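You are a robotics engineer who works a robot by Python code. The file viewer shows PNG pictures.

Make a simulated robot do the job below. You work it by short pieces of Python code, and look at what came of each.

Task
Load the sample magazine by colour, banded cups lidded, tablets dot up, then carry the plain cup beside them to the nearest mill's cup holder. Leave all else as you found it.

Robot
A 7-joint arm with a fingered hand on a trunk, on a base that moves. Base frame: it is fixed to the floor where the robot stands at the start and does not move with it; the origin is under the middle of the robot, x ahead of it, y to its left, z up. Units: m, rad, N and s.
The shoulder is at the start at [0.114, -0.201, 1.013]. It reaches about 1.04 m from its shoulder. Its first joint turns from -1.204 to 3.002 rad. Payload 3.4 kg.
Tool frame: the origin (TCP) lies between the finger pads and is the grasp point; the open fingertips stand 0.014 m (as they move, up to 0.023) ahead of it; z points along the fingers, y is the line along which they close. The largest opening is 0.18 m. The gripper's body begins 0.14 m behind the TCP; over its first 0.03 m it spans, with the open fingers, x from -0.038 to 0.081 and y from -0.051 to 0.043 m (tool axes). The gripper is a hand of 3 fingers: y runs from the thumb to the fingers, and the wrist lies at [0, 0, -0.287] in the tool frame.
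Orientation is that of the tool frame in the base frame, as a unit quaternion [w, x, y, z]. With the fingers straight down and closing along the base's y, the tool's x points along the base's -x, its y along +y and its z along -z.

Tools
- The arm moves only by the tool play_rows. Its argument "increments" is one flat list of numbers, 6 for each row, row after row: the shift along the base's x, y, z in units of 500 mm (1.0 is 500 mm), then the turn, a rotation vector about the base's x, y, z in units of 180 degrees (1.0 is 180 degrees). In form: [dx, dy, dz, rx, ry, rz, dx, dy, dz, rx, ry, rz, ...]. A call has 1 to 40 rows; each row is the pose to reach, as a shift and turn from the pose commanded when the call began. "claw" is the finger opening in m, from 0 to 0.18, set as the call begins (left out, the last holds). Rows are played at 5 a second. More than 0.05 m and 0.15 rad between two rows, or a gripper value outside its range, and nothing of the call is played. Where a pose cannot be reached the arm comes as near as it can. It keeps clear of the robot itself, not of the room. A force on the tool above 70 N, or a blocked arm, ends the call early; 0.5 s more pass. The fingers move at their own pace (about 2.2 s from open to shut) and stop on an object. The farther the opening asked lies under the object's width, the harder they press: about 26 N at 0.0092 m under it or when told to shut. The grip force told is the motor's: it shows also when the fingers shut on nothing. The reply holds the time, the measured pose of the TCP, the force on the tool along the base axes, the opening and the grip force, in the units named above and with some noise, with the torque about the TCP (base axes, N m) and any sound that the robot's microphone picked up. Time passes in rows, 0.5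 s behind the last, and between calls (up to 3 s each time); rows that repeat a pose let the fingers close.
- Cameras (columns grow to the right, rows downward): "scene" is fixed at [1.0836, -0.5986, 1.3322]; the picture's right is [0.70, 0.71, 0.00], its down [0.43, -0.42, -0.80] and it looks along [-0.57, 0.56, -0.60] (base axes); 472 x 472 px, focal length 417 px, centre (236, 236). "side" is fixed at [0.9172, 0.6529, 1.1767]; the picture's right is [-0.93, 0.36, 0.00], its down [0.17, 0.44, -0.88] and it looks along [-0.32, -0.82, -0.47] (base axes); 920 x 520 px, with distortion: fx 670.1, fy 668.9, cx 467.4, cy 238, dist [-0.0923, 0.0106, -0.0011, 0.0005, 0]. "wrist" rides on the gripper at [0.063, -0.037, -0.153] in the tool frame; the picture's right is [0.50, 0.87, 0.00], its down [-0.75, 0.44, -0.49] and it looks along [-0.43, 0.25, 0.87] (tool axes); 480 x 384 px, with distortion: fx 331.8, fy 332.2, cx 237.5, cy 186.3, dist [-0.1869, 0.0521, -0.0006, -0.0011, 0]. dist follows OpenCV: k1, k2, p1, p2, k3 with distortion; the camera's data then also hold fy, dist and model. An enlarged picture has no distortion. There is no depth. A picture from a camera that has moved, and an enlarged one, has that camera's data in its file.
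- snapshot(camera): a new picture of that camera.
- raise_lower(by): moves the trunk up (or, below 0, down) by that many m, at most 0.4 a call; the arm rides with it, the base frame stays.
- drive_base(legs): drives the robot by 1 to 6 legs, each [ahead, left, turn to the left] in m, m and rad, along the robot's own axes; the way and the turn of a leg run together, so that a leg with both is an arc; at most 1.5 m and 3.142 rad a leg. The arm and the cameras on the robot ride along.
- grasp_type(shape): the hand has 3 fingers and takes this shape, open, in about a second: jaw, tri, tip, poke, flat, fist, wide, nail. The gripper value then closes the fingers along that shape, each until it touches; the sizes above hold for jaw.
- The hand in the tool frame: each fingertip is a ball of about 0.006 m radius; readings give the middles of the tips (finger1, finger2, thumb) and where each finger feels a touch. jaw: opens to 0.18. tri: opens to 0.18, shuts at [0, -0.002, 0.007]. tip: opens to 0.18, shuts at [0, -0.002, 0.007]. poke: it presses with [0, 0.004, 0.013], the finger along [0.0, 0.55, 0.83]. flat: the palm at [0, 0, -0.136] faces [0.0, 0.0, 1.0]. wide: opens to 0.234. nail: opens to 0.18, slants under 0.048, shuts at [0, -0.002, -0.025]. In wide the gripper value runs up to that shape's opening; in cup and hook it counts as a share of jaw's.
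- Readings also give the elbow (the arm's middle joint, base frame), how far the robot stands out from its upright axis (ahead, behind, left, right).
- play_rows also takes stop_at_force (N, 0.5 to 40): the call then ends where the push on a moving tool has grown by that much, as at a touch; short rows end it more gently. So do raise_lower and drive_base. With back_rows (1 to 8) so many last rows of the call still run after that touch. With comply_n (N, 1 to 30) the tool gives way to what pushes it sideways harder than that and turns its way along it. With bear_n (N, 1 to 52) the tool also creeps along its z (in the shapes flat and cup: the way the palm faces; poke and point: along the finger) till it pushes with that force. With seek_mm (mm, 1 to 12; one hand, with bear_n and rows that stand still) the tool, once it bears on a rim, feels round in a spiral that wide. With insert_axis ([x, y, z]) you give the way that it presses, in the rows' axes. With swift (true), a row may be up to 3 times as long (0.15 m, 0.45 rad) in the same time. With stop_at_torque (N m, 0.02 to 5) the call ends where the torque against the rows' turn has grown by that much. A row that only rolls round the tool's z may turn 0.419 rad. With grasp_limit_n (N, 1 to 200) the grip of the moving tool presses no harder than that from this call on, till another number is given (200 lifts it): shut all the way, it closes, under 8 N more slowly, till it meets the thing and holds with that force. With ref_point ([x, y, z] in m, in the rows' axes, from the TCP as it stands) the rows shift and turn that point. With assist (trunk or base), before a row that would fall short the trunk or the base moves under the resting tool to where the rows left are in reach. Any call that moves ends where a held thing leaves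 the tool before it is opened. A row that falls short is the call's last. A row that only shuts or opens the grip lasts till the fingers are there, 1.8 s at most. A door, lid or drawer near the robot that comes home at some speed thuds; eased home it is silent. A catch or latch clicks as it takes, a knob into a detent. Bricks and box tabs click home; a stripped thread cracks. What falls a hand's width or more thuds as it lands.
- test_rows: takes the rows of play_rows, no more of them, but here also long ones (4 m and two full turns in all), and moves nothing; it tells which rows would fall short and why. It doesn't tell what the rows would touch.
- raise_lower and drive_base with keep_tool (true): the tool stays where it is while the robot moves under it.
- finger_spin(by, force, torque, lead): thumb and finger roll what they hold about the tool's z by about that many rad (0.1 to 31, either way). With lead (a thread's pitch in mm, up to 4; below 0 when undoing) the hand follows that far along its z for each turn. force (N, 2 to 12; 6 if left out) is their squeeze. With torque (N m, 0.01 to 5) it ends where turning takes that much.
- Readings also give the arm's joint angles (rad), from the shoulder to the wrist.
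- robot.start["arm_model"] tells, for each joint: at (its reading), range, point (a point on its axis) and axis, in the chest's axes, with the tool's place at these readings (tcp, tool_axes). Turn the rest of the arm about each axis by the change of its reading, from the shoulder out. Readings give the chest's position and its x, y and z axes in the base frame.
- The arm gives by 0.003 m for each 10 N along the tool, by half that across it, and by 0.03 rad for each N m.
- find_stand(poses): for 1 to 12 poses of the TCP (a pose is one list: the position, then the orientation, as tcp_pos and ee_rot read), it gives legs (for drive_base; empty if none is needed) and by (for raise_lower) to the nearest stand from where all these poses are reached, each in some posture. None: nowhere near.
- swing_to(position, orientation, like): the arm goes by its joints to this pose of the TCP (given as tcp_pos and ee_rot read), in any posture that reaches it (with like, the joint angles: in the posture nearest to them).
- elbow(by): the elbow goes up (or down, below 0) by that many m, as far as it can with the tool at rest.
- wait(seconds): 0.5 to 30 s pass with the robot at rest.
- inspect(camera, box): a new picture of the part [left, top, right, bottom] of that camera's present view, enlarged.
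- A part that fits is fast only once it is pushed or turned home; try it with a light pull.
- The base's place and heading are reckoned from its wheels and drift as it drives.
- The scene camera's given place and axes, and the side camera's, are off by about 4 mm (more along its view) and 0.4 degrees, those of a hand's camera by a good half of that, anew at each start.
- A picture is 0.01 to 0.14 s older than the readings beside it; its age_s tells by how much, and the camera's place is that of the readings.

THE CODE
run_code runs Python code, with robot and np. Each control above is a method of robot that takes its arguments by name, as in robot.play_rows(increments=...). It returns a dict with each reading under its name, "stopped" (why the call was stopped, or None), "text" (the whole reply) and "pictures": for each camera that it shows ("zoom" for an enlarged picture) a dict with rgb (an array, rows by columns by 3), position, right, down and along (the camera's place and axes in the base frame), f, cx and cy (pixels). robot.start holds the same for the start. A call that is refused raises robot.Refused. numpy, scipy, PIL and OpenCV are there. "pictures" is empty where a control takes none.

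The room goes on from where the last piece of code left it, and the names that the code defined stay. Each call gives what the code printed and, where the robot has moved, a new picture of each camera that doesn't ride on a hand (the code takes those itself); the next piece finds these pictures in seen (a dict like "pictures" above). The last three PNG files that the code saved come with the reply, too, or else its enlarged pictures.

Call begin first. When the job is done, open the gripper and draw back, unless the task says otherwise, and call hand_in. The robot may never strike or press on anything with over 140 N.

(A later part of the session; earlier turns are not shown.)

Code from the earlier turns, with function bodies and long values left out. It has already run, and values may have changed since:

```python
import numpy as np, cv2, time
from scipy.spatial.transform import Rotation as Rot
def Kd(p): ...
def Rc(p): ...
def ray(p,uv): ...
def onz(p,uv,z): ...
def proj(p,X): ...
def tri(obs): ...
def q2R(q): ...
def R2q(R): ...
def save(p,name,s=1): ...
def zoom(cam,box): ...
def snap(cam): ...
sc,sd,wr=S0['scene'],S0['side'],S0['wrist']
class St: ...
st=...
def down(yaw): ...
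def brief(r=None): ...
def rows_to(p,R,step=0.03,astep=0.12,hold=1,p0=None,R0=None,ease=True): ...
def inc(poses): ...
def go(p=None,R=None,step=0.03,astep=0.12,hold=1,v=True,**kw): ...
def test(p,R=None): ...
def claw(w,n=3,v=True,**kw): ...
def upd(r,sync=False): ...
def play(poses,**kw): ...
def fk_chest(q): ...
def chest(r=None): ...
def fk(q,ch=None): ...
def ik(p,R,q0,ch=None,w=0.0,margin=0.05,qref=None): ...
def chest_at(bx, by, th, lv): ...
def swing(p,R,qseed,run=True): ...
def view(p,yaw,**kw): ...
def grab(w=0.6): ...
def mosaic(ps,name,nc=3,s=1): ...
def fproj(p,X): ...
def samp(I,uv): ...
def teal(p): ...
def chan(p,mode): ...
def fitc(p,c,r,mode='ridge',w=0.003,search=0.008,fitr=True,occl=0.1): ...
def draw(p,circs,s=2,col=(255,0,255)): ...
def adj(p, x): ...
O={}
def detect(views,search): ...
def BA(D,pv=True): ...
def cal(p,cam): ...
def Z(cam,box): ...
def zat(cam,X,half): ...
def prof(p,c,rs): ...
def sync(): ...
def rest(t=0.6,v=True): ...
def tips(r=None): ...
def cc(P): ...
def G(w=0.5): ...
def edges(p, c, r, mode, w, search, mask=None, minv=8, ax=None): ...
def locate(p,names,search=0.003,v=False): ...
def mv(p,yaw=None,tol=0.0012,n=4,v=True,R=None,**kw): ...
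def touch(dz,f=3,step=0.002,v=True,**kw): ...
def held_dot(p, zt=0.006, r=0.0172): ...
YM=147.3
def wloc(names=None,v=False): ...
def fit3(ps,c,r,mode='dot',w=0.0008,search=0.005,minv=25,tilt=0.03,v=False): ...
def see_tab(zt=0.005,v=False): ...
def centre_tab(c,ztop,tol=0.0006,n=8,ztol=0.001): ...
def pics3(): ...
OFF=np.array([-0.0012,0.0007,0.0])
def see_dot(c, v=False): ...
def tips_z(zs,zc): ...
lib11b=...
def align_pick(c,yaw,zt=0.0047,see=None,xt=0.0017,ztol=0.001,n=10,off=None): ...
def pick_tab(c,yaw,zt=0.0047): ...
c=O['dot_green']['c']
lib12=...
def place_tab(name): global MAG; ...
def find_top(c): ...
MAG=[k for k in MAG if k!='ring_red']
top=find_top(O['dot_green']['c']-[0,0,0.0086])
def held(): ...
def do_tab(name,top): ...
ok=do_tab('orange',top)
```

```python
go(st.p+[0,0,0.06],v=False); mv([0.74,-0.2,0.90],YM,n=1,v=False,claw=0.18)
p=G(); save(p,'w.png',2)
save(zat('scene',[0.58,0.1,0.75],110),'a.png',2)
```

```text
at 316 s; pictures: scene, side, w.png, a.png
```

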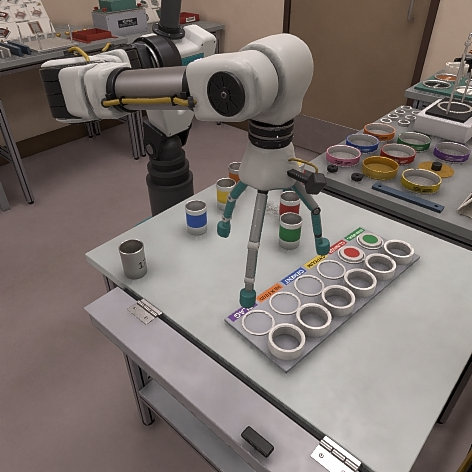

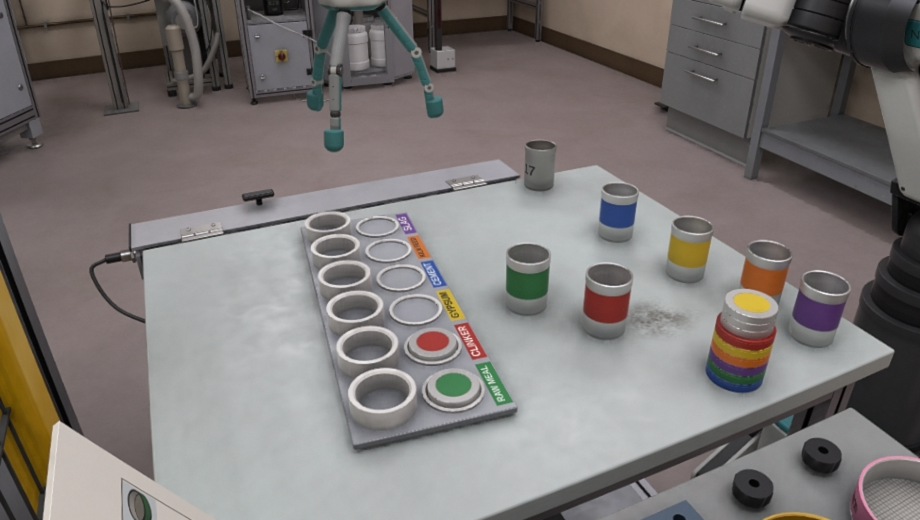

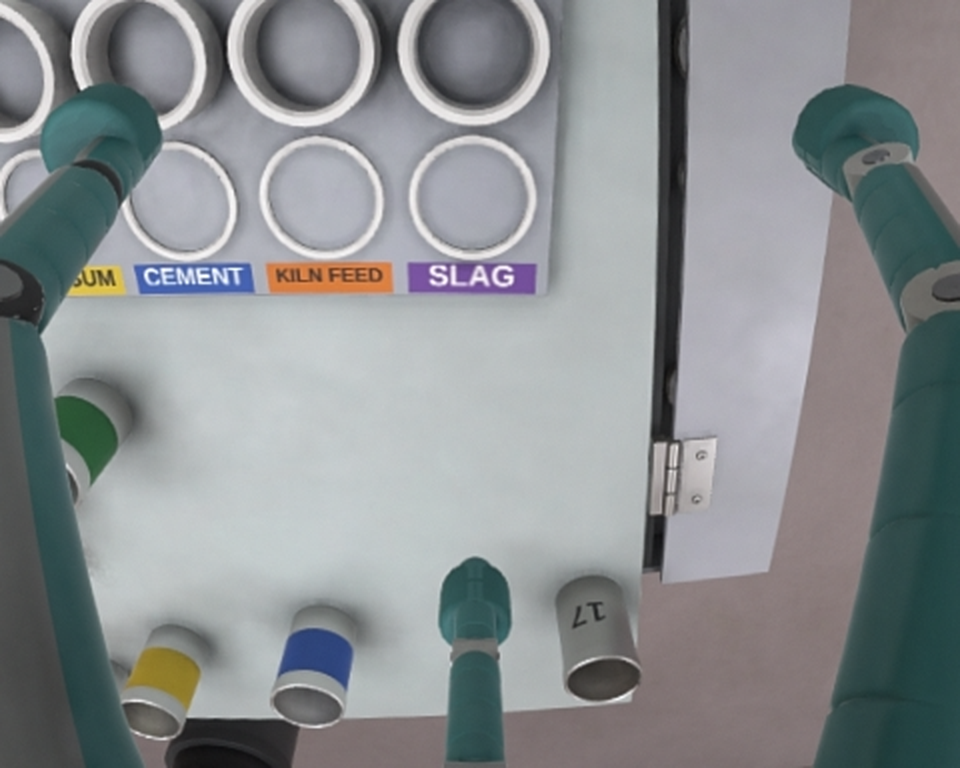

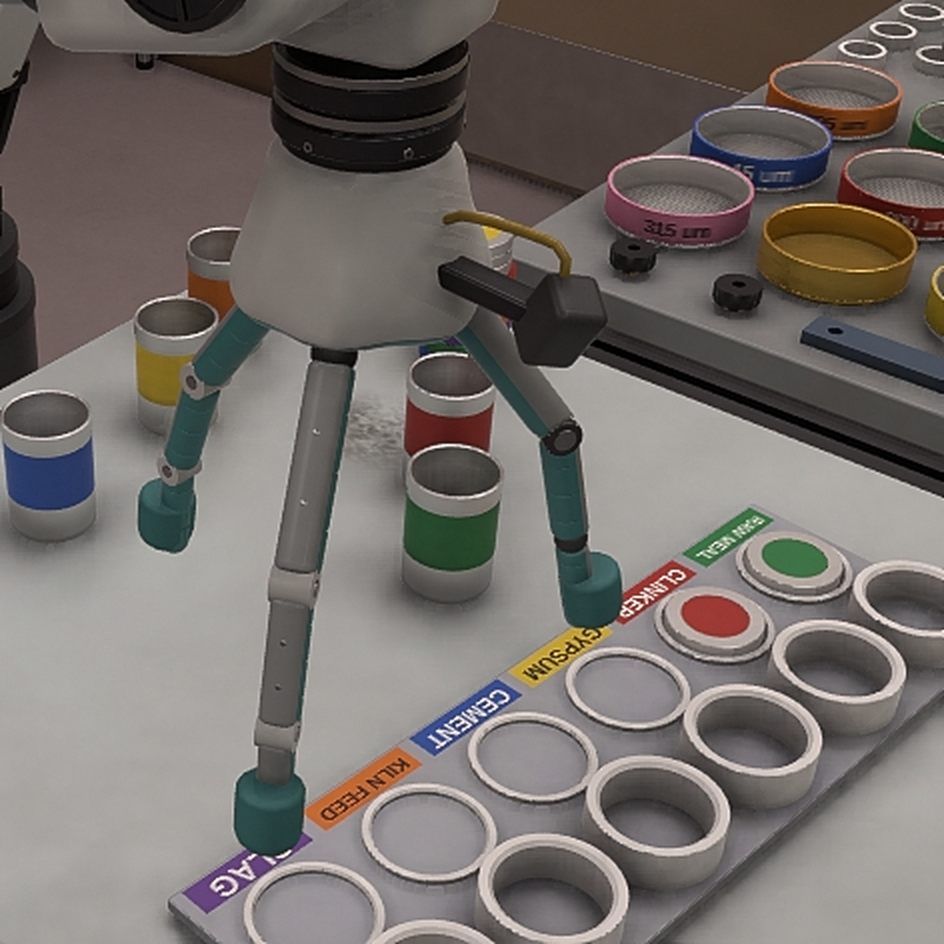

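```python
_upd0=upd
def upd(r,sync=False):
    st.log.append({k:v for k,v in r.items() if k!='pictures'})
    for l in r['text'].split('\n'):
        if any(k in l.lower() for k in ('sound','thud','click','heard','crack')): print('  >>',r.get('t'),l)
    return _upd0(r,sync)
F=[]
for p,y in [([0.62,0.05,0.97],150),([0.62,0.18,0.97],60),([0.72,0.2,0.95],20),([0.5,0.22,0.97],100)]:
    mv(p,y,n=1,v=False); F.append(G())
mosaic(F,'a.png',2,1.6)
d1=np.abs(snap('side')['rgb'].astype(int)-sd['rgb']).max(2); d2=np.abs(snap('scene')['rgb'].astype(int)-sc['rgb']).max(2)
mosaic([np.repeat(np.clip(d*4,0,255).astype(np.uint8)[...,None],3,2) for d in (d1,d2)],'b.png',2)
```

```text
at 330 s; pictures: scene, side, a.png, b.png
```

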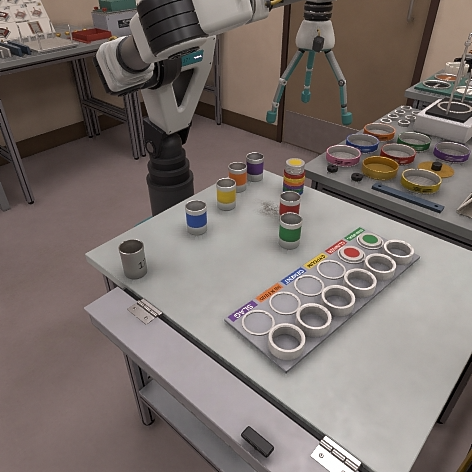

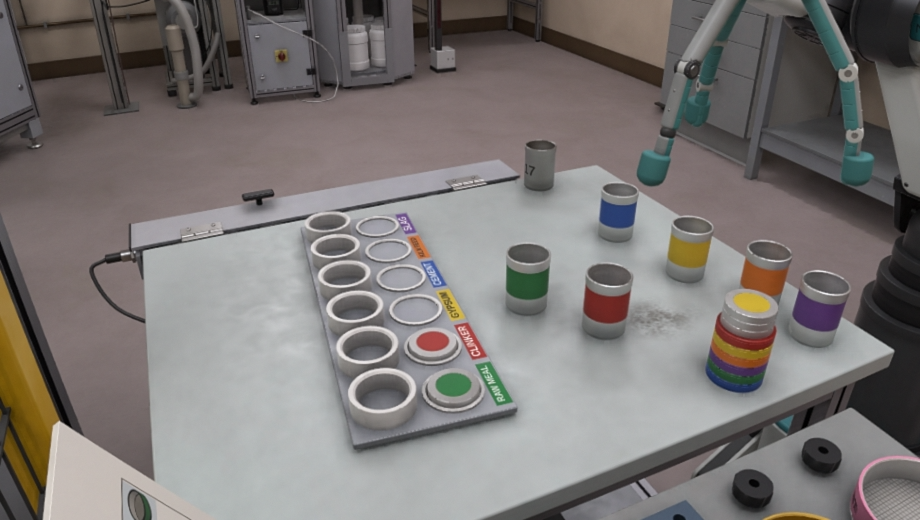

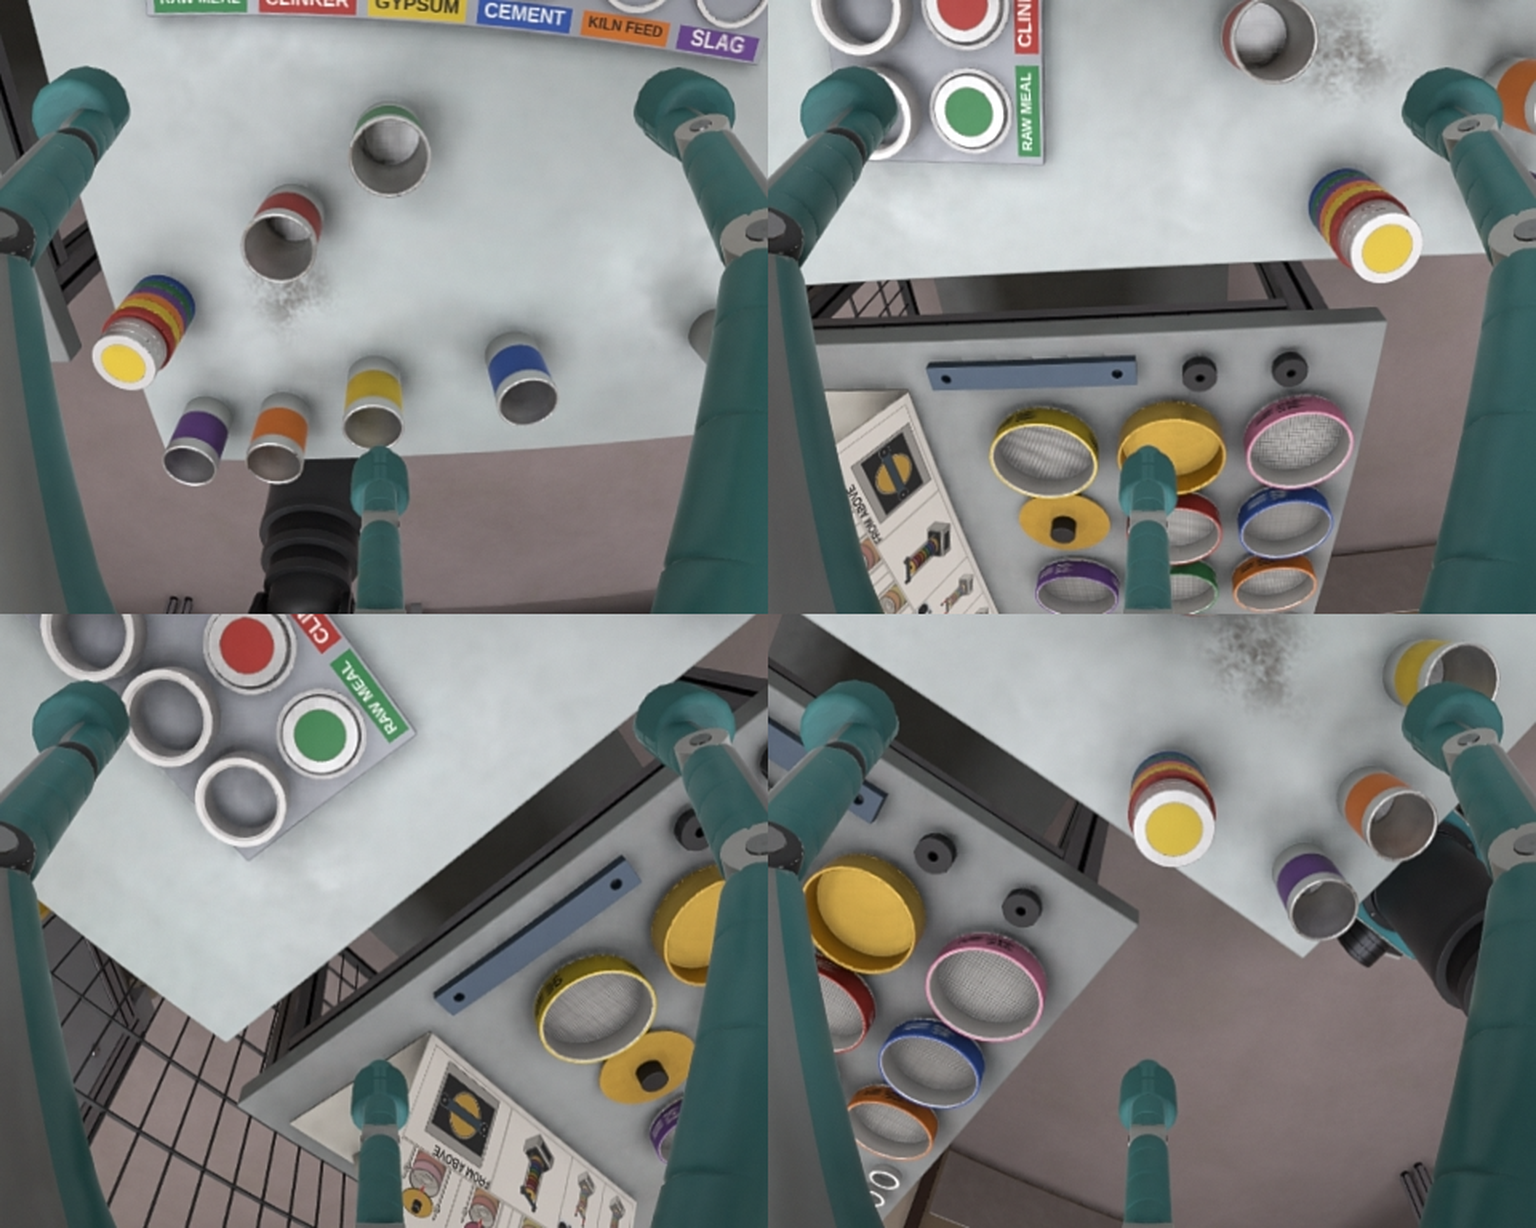

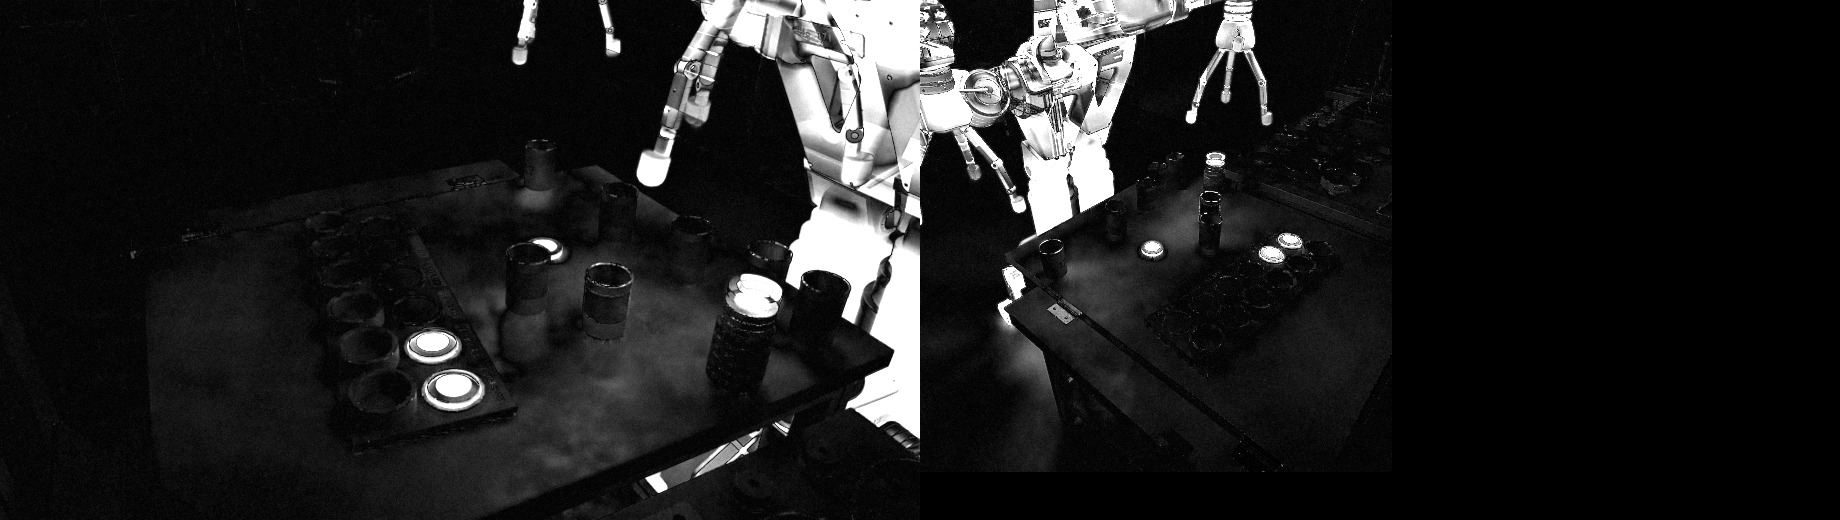

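```python
def grab_tab(top,zt=0.0036):
    if not pick_tab(top[:3],YM,zt): print('not aligned'); return False
    r=claw(0.03,n=7,grasp_limit_n=9,v=False)
    r=go(st.p+[0,0,0.018],step=0.004)
    p=G(); c0=p['tp']-[0,0,0.004]; zs=zat('side',c0,50); zc=zat('scene',c0,40)
    x=fit3([p,zs,zc],c0,0.0175,v=True); h=held_dot(p,0.004,0.0175)
    print('zt',(p['tp'][2]-x[2])*1000,'tilt',x[3:5],'wrist only',h,held()); save(zs,'c.png')
    return held()==3 and p['tp'][2]-x[2]<0.005 and np.linalg.norm(x[3:5])<0.03
mv([0.62,0.2,0.90],YM,n=1,v=False,claw=0.064)
top=find_top([0.4602,0.242,0.8121])
print(grab_tab(top))
```

```text
fit3 [96, 96] 0.64
top [ 0.4604  0.242   0.8121 -0.0006  0.0011  0.0175] rgb [194. 166.  53.]
 pick err [ 0.6 -1.2  0.4] read [-0.5 -1.   0.2] [-0.4, 0.4, 0.7]
t 342.0 pos [0.4618, 0.2401, 0.8337] dp [ 0.  -1.8 -0. ] dR [-0.    -0.     0.003] F [0.2, 0.1, -1.3] T [-0.02, 0.02, 0.02] gap 0.048 gf 9.1 stop None touch: [[0.0208, 0.0125, 0.0076], [-0.023, 0.0123, 0.0074], [-0.0001, -0.0255, 0.0072]]
fit3 [96, 50, 53] 0.48
zt 3.2662218964655265 tilt [0.0035 0.0228] wrist only [-0.0014  0.      0.0028 -0.001   0.0005] 3
True
at 343 s; pictures: scene, side, c.png
```

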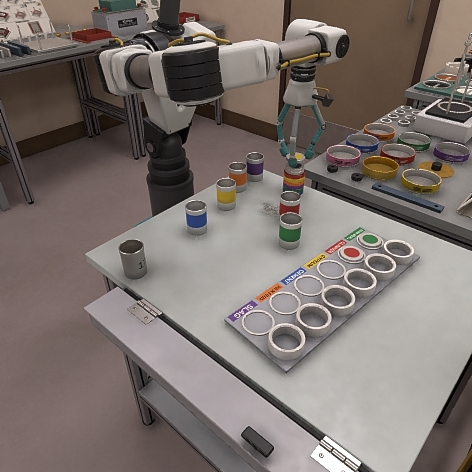

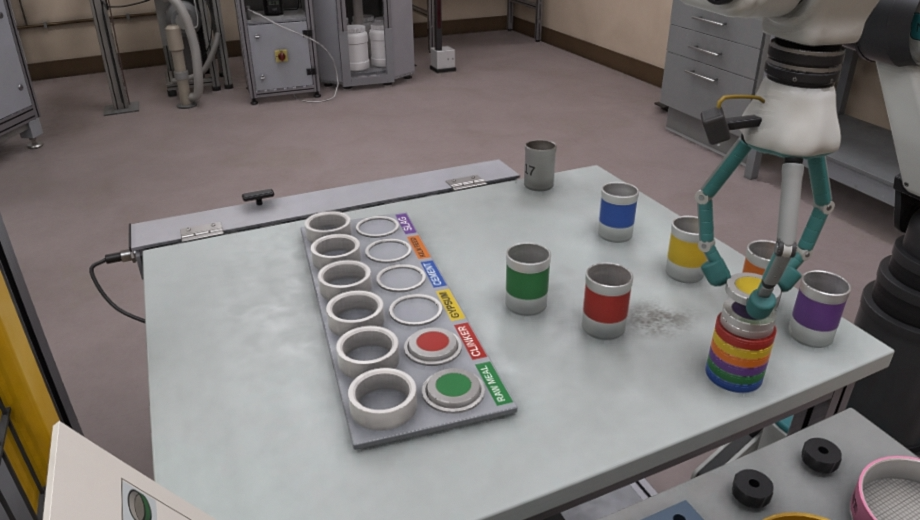

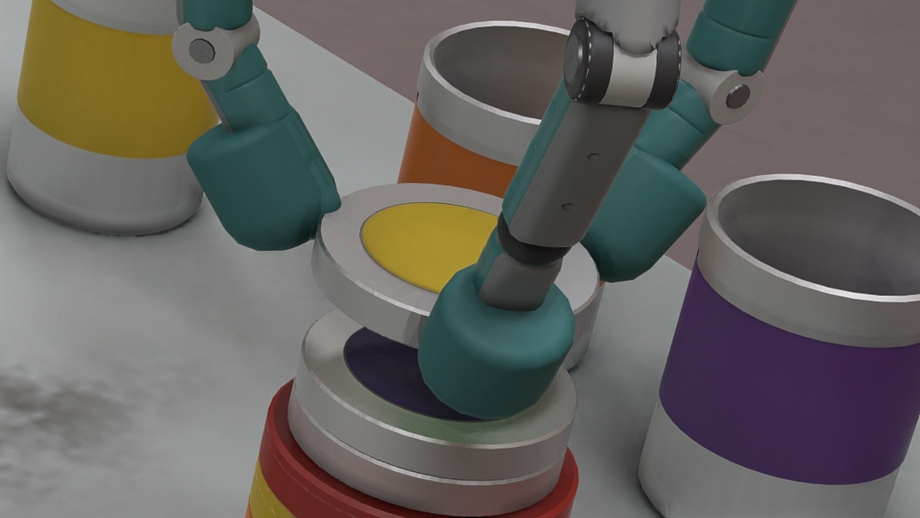

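```python
class Halt(Exception): pass
def must(ok,msg='fault'):
    if not ok: raise Halt(msg)
def path(pts,yaw=None,step=0.015,astep=0.08,**kw):
    # smooth run through corner points, eased at both ends
    R1=down(yaw) if yaw is not None else st.Rg; st.Rg=R1
    P=np.vstack([st.p]+[np.array(p,float) for p in pts]); s=np.r_[0,np.cumsum(np.linalg.norm(np.diff(P,axis=0),axis=1))]
    rv=(R1*st.R.inv()).as_rotvec(); n=int(np.ceil(max(s[-1]/step,np.linalg.norm(rv)/astep)))+2
    v=np.minimum(1,np.minimum(np.arange(1,n+1),np.arange(n,0,-1))/3.0); f=np.cumsum(v)/v.sum()
    R0=st.R
    poses=[(np.array([np.interp(a*s[-1],s,P[:,k]) for k in range(3)]),Rot.from_rotvec(rv*a)*R0) for a in f]
    r=play(poses+[poses[-1]],**kw)
    if r['stopped'] or r['short']: brief(r); raise Halt('path')
    return r
def place_tab(name,via=None):
    global MAG
    c=O['ring_'+name]['c']; MAG=[k for k in MAG if k!='ring_'+name]
    if via is None: via=[[0.55,0.225,st.p[2]+0.004],[0.63,0.2,0.78],[0.725,0.16,0.778]]
    path(via+[[c[0]-0.01,c[1],0.778]],YM,step=0.018)
    must(held()==3,'lost')
    must(mv([c[0],c[1],0.758],YM,n=2,v=False,step=0.008))
    x,p=see_tab(); zt=p['tp'][2]-x[2]
    centre_tab(c,0.7502-zt,tol=0.0012,n=5,ztol=0.002)
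    for k in range(6):
        r=touch(-0.007,f=2.5,step=0.001,v=False)
        x,p=see_tab(); e=x[:3]-c; print(' at touch',np.round(e*1000,1),x[3:5].round(3),bool(r['stopped']),st.r['force'])
        if np.linalg.norm(e[:2])<0.0012 and e[2]<0.0122: break
        go(st.p+[-0.6*e[0],-0.6*e[1],0.002],v=False)
    else: pics3(); return False
    claw(0.058,n=4,v=False)
    x,p=see_tab(0.008); e=x[:3]-c; print(' after',np.round(e*1000,1),x[3:5].round(3)); pics3()
    go(st.p+[0,0,0.02],step=0.008,v=False); mv([c[0],c[1],0.85],n=1,v=False,claw=0.064)
    return np.linalg.norm(e[:2])<0.0017 and e[2]<0.0066
print(place_tab('yellow'))
```

```text
tab err [-0.1  0.6  4.8] tilt [-0.006  0.005] F [-0.2, 0.1, -1.8] zt 2.4
 tab err [-0.9 -0.3  1.4] tilt [ 0.002 -0.001] F [-1.4, 0.3, -1.0] zt 2.3
 at touch [ 0.1 -0.5 10.1] [-0.002 -0.007] True [0.4, -0.4, 1.5]
 after [-0.1 -0.6  5.6] [ 0.005 -0.002]
True
at 360 s; pictures: scene, side, a.png
```

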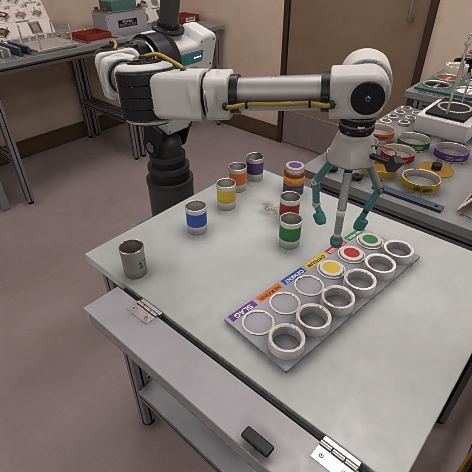

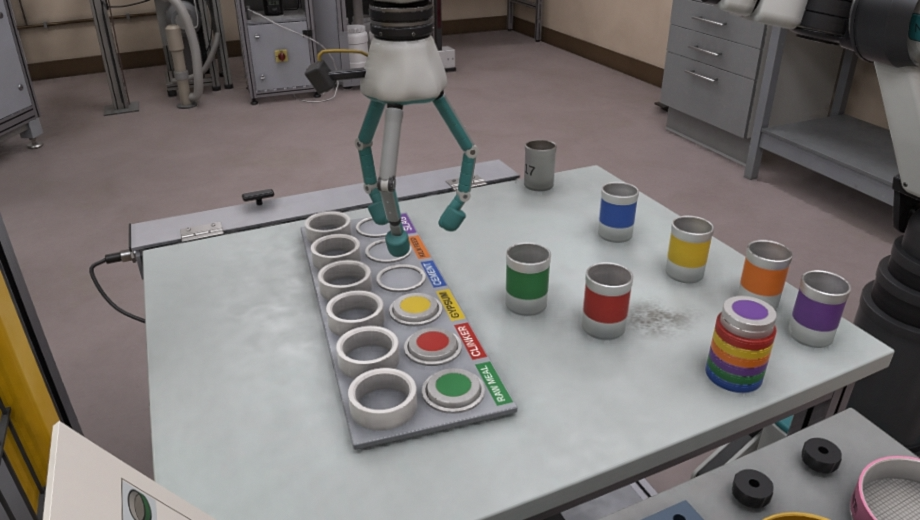

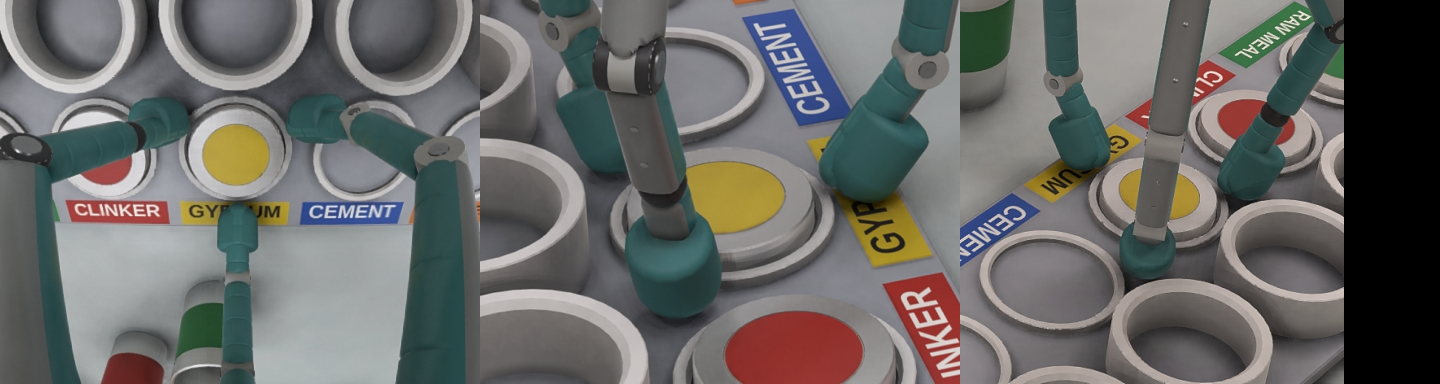

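```python
mv([0.66,0.18,0.87],YM,n=1,v=False,claw=0.064)
top=find_top([0.4602,0.242,0.8035])
must(grab_tab(top),'grip')
print(place_tab('purple'))
```

```text
fit3 [96, 88] 0.39
top [ 0.4605  0.242   0.8036 -0.0048  0.0089  0.0172] rgb [102.  68. 133.]
 pick err [-0.2 -1.  -0.6] read [-1.2 -0.6 -1.1] [-0.4, 0.0, 0.1]
t 372.3 pos [0.4628, 0.2419, 0.8244] dp [ 0.9 -0.  -0.8] dR [-0.002  0.001  0.003] F [-0.3, 0.7, -1.7] T [0.01, 0.02, 0.0] gap 0.0475 gf 9.6 stop None touch: [[0.0218, 0.0133, 0.0071], [-0.0224, 0.0136, 0.007], [0.0005, -0.0247, 0.007]]
fit3 [96, 52, 32] 0.55
zt 1.9772321879719668 tilt [-0.0094  0.0041] wrist only [-0.0021  0.0037  0.0029  0.0063 -0.0135] 3
 tab err [-1.8 -1.8  6.4] tilt [ 0.012 -0.001] F [0.1, -0.4, -0.8] zt 1.8
 tab err [-0.6 -0.9  0.5] tilt [-0.007 -0.008] F [0.5, 0.7, -0.2] zt 3.9
 at touch [-0.5  0.1 11.7] [-0.016 -0.005] True [0.2, 0.8, -0.3]
 after [-0.1  0.1  5.7] [-0.003  0.001]
True
at 393 s; pictures: scene, side, c.png, a.png
```

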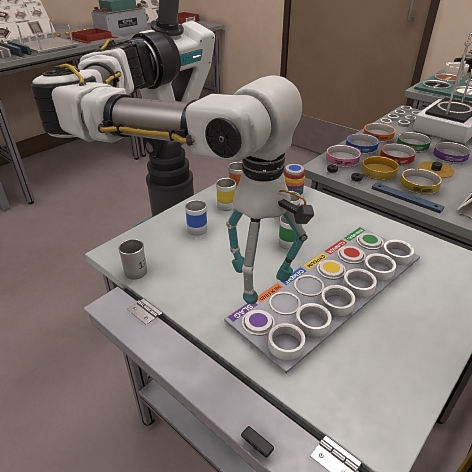

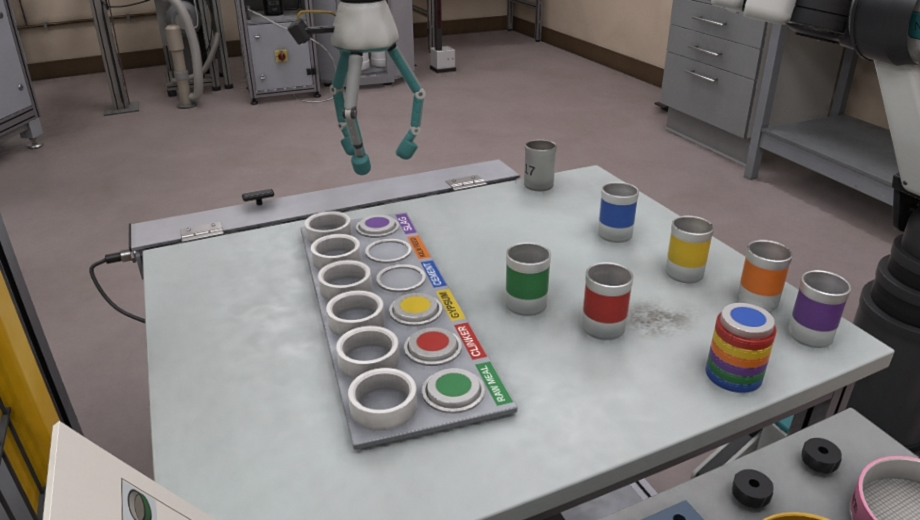

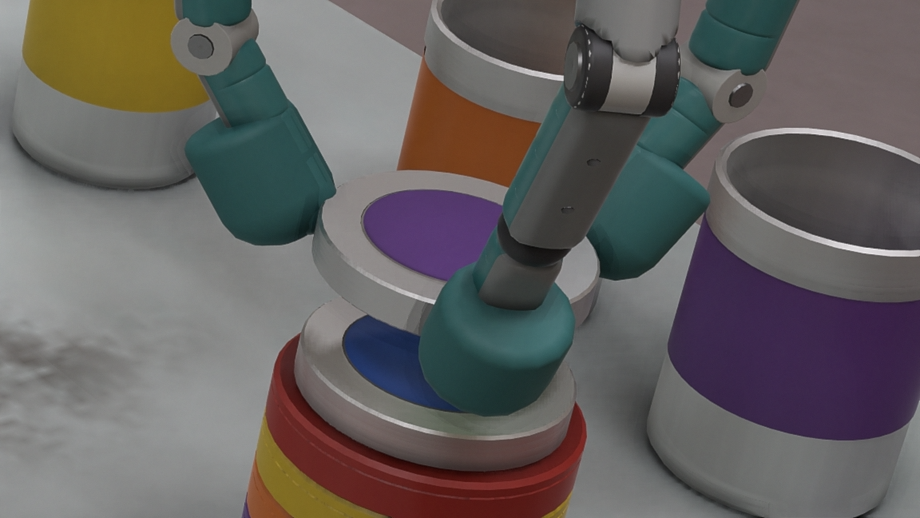

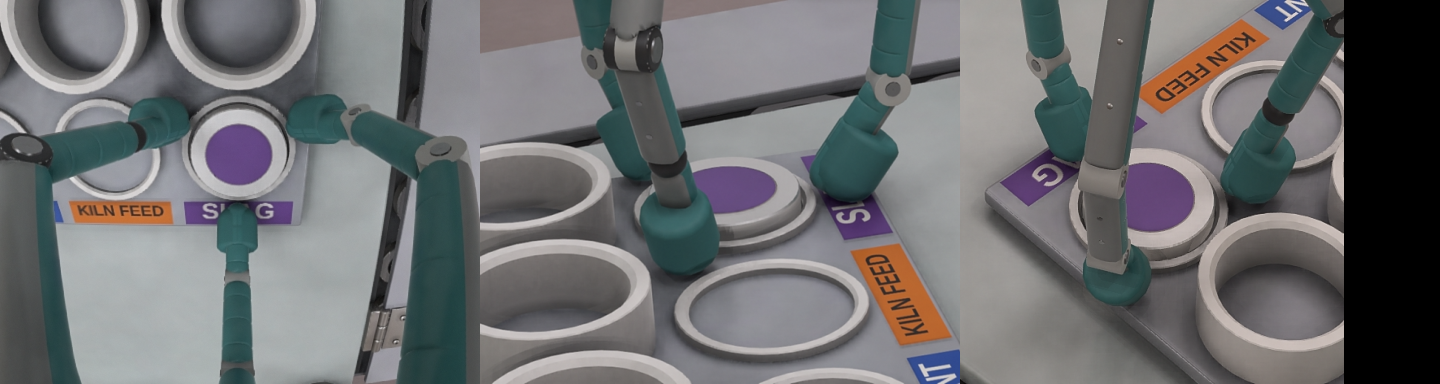

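```python
mv([0.66,0.15,0.87],YM,n=1,v=False,claw=0.066)
top=find_top([0.4602,0.242,0.795])
ok=grab_tab(top,0.0041); print(ok)
```

```text
fit3 [96, 96] 0.38
top [ 0.4604  0.2419  0.7951 -0.0023  0.0075  0.0172] rgb [ 57.  83. 157.]
 pick err [ 2.8 -0.8 -0.7] read [ 0.2 -0.1 -1.2] [0.2, 0.3, 0.4]
 pick err [ 0.4  0.1 -1. ] read [-0.3  0.4 -1.9] [0.3, 0.4, -0.7]
 pick err [ 0.4  1.3 -0.2] read [-1.2  1.1 -1. ] [0.3, 0.5, -1.2]
t 409.4 pos [0.4595, 0.2427, 0.8176] dp [-0.7  0.5 -0.4] dR [-0.007 -0.002  0.003] F [0.4, 0.7, -1.0] T [0.02, -0.01, 0.04] gap 0.0473 gf 9.0 stop None touch: [[0.0229, 0.0123, 0.0069], [-0.0228, 0.0128, 0.0066], [0.0009, -0.0247, 0.0072]]
fit3 [96, 48, 53] 0.93
zt 3.170088918288516 tilt [-0.0003  0.0394] wrist only [ 0.0008  0.0004  0.0035 -0.0033 -0.0172] 3
False
at 410 s; pictures: scene, side, c.png
```

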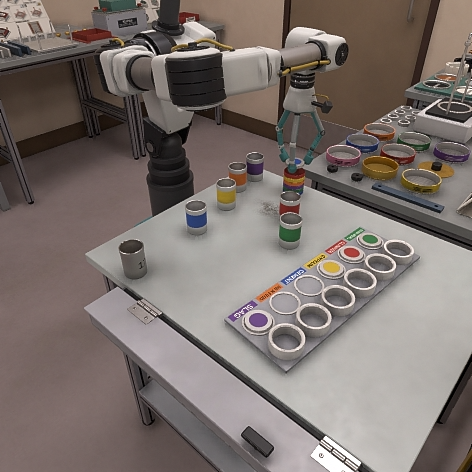

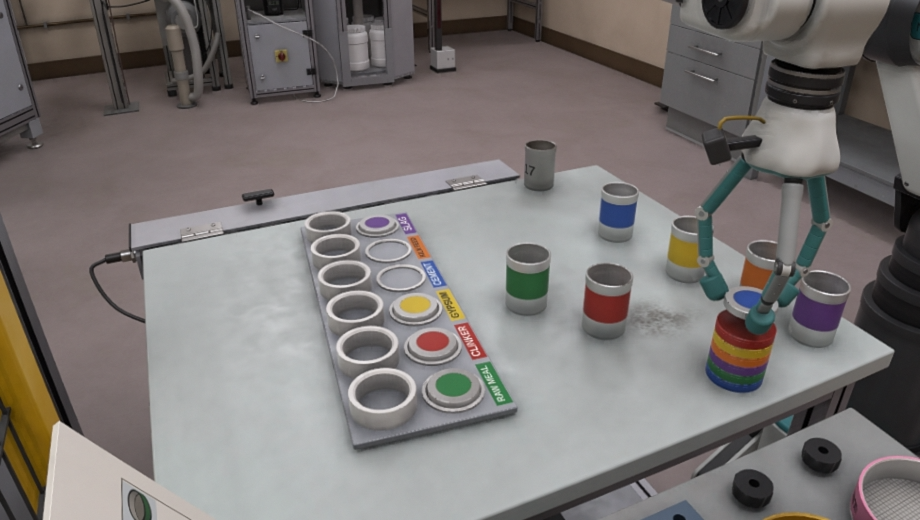

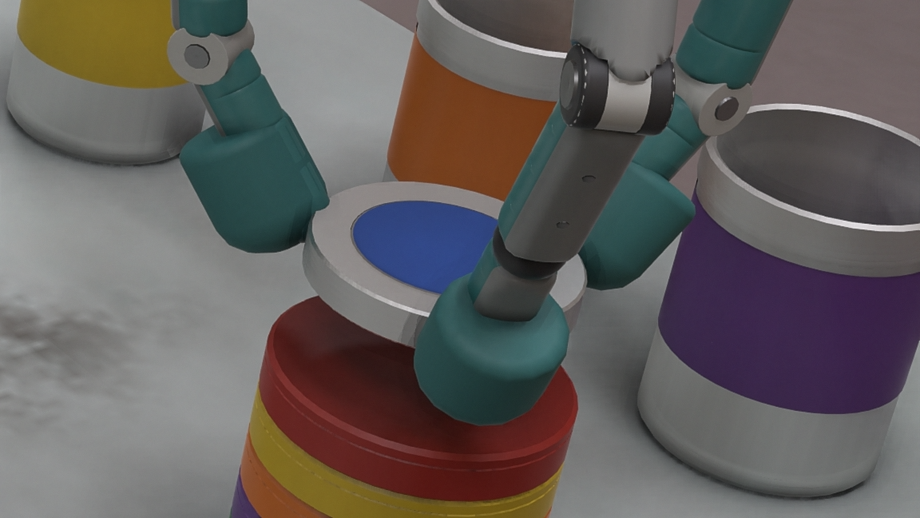

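```python
for i in range(3):
    p=G(1.5); print(held_dot(p,0.004,0.0175),st.r['touch'])
go(st.p+[0,0,0.012],step=0.006)
p=G(); h=held_dot(p,0.004,0.0175); print(h)
c0=p['tp']-[0,0,0.004]; zs=zat('side',c0,50); zc=zat('scene',c0,30)
for ps in ([zs],[zc],[p]): print(fit3(ps,c0,0.0175,tilt=0.2,v=True))
save(zc,'a.png',2)
```

```text
[ 0.0008  0.0003  0.0035 -0.003  -0.0182] [[0.0231, 0.0129, 0.0076], [-0.0225, 0.0126, 0.0066], [-0.0003, -0.0244, 0.006]]
[ 0.0007  0.0004  0.0036 -0.0045 -0.0172] [[0.023, 0.0126, 0.0062], [-0.0206, 0.0149, 0.0067], [-0.0008, -0.0255, 0.0063]]
[ 0.0008  0.0003  0.0035 -0.0018 -0.0146] [[0.0238, 0.0129, 0.0075], [-0.022, 0.0131, 0.0071], [0.0004, -0.025, 0.0081]]
t 415.2 pos [0.4594, 0.2419, 0.8271] dp [-0.8 -0.3 -2.9] dR [-0.006 -0.     0.003] F [0.0, 1.0, -1.1] T [-0.02, 0.01, 0.0] gap 0.0473 gf 8.9 stop None touch: [[0.0229, 0.0134, 0.0067], [-0.0222, 0.0131, 0.0077], [0.0002, -0.0248, 0.0071]]
[ 0.0012  0.0016  0.0019 -0.003  -0.0144]
fit3 [55] 0.07
[ 0.4591  0.2396  0.8249 -0.0041 -0.0088  0.0175]
fit3 [53] 0.15
[ 0.4583  0.2432  0.824  -0.0076 -0.0022  0.0175]
fit3 [96] 0.08
[ 0.4595  0.2398  0.8253 -0.0054 -0.0078  0.0175]
at 416 s; pictures: scene, side, a.png
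```

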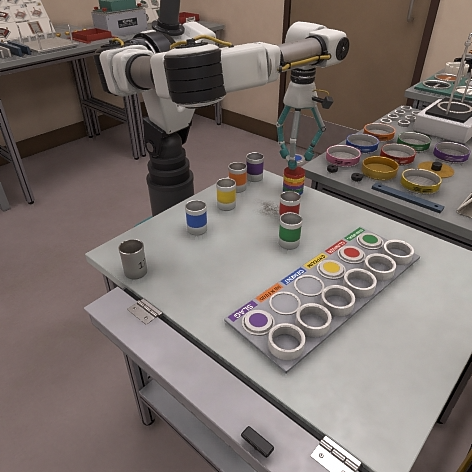

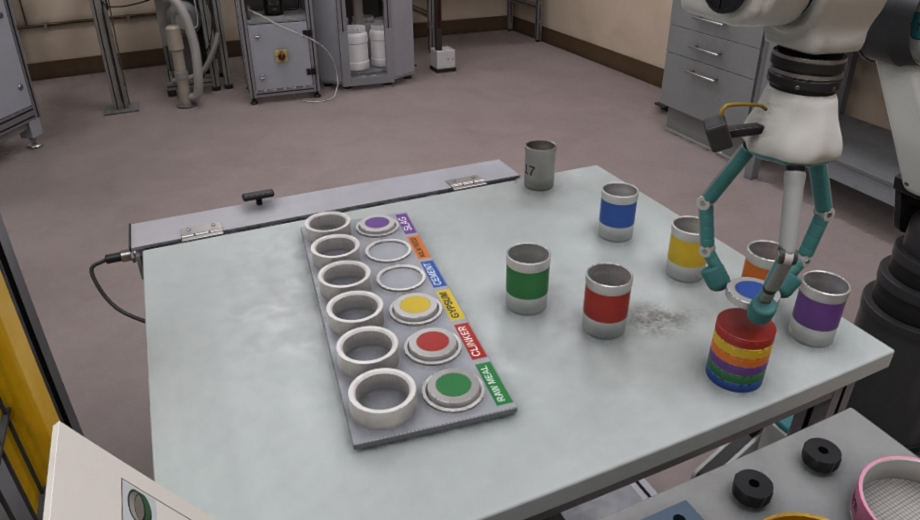

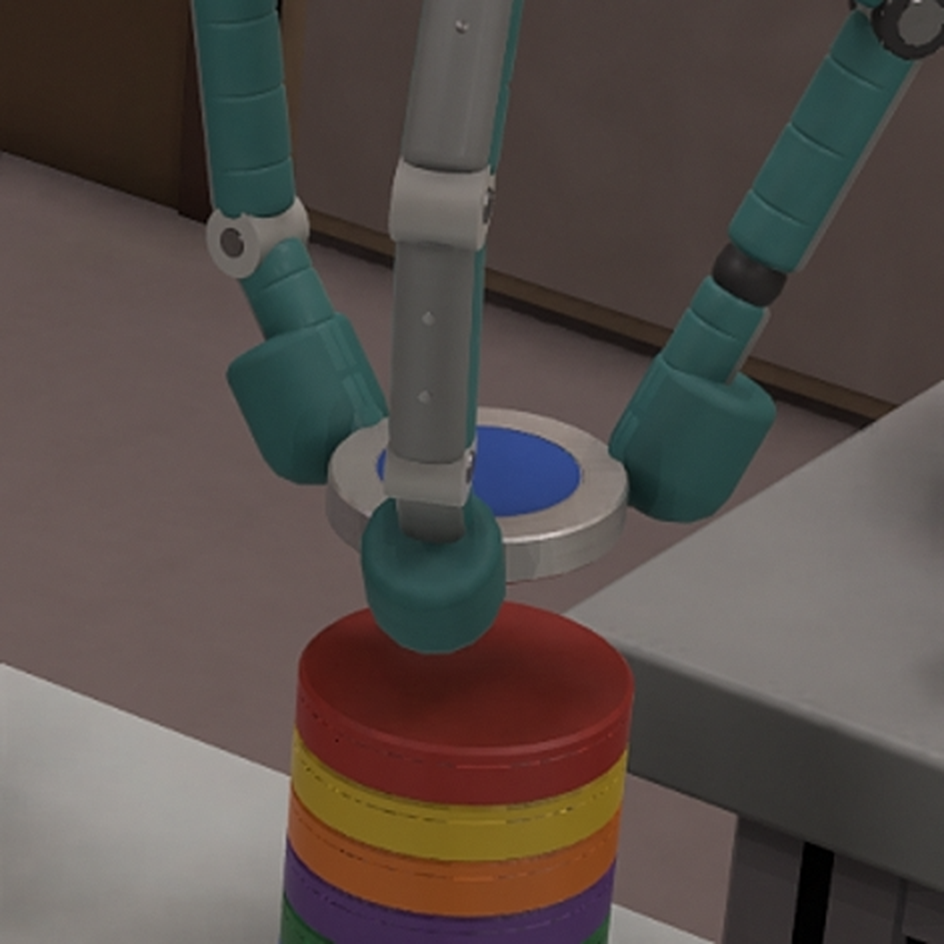

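```python
print(place_tab('blue'))
```

```text
tab err [ 0.1 -1.9  5. ] tilt [ 0.023 -0.002] F [0.5, -0.7, -0.8] zt 0.5
 tab err [ 0.4 -0.6  0.2] tilt [0.024 0.002] F [0.2, -0.1, -0.4] zt 1.1
 at touch [-0.5  0.7 11.3] [0.033 0.002] True [0.5, 0.1, -1.0]
 after [-0.6  0.3  5.6] [ 0.028 -0.004]
True
at 434 s; pictures: scene, side, a.png
```

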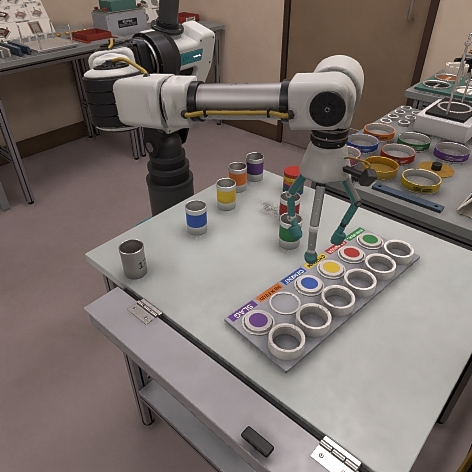

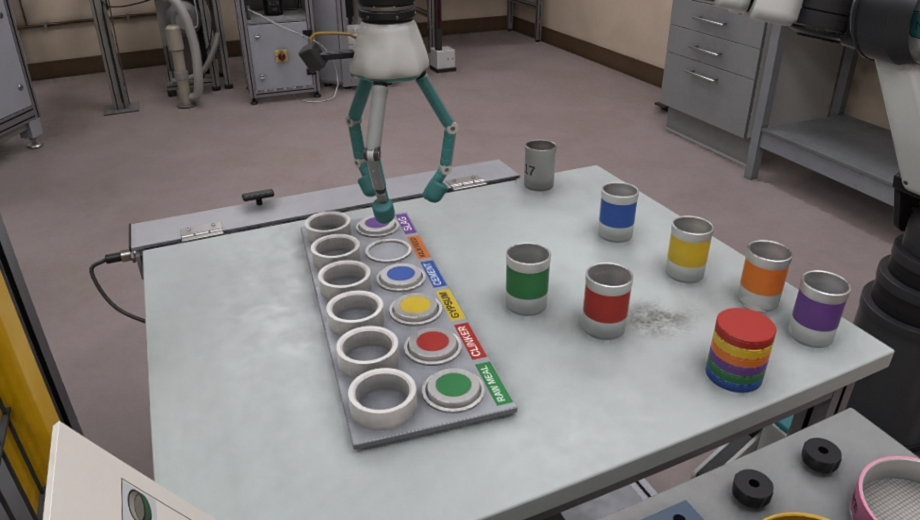

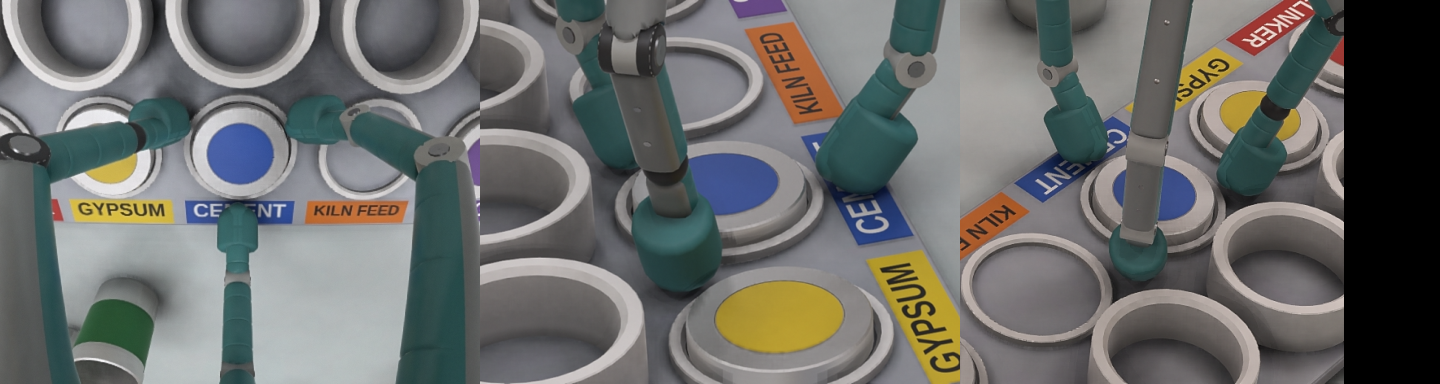

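```python
mv([0.62,0.16,0.90],YM,n=1,v=False,claw=0.18); p=G()
for n in ['green','red','yellow','blue','purple']:
    c=O['ring_'+n]['c']+[0,0,0.0057]; z=zat('side',c,43); x=fit3([z],c,0.0175,tilt=0.2); print(n,((x[:3]-c)*1000).round(1),x[3:5])
for n in ['red','green']:
    o=O['cup_'+n]; zs=zat('side',o['c'],45); zc=zat('scene',o['c'],40)
    x=fit3([zs,zc],o['c'],0.0249,'ridge',0.0015,0.006,minv=10,v=True); print(n,(x[:3]-o['c'])*1000)
F=[]
for pp,y in [([0.62,0.27,0.92],240),([0.62,0.27,0.92],150),([0.40,0.30,0.92],200)]:
    mv(pp,y,n=1,v=False); F.append(G())
mosaic(F,'a.png',2,1.6)
```

```text
green [-0.9 -2.2 -1.2] [-0.0007 -0.0011]
red [-0.1 -0.5  0.1] [-0.0003  0.0001]
yellow [ 0.  -0.7 -0.1] [-0.0011 -0.0015]
blue [-0.9 -3.3 -2.2] [-0.0002 -0.0012]
purple [-0.7 -3.8 -2.1] [-0.0008 -0.0019]
fit3 [90, 93] 0.61
red [-0.2263 -0.364   0.19  ]
fit3 [88, 96] 0.72
green [-0.0096  0.0279  0.1851]
at 449 s; pictures: scene, side, a.png
```

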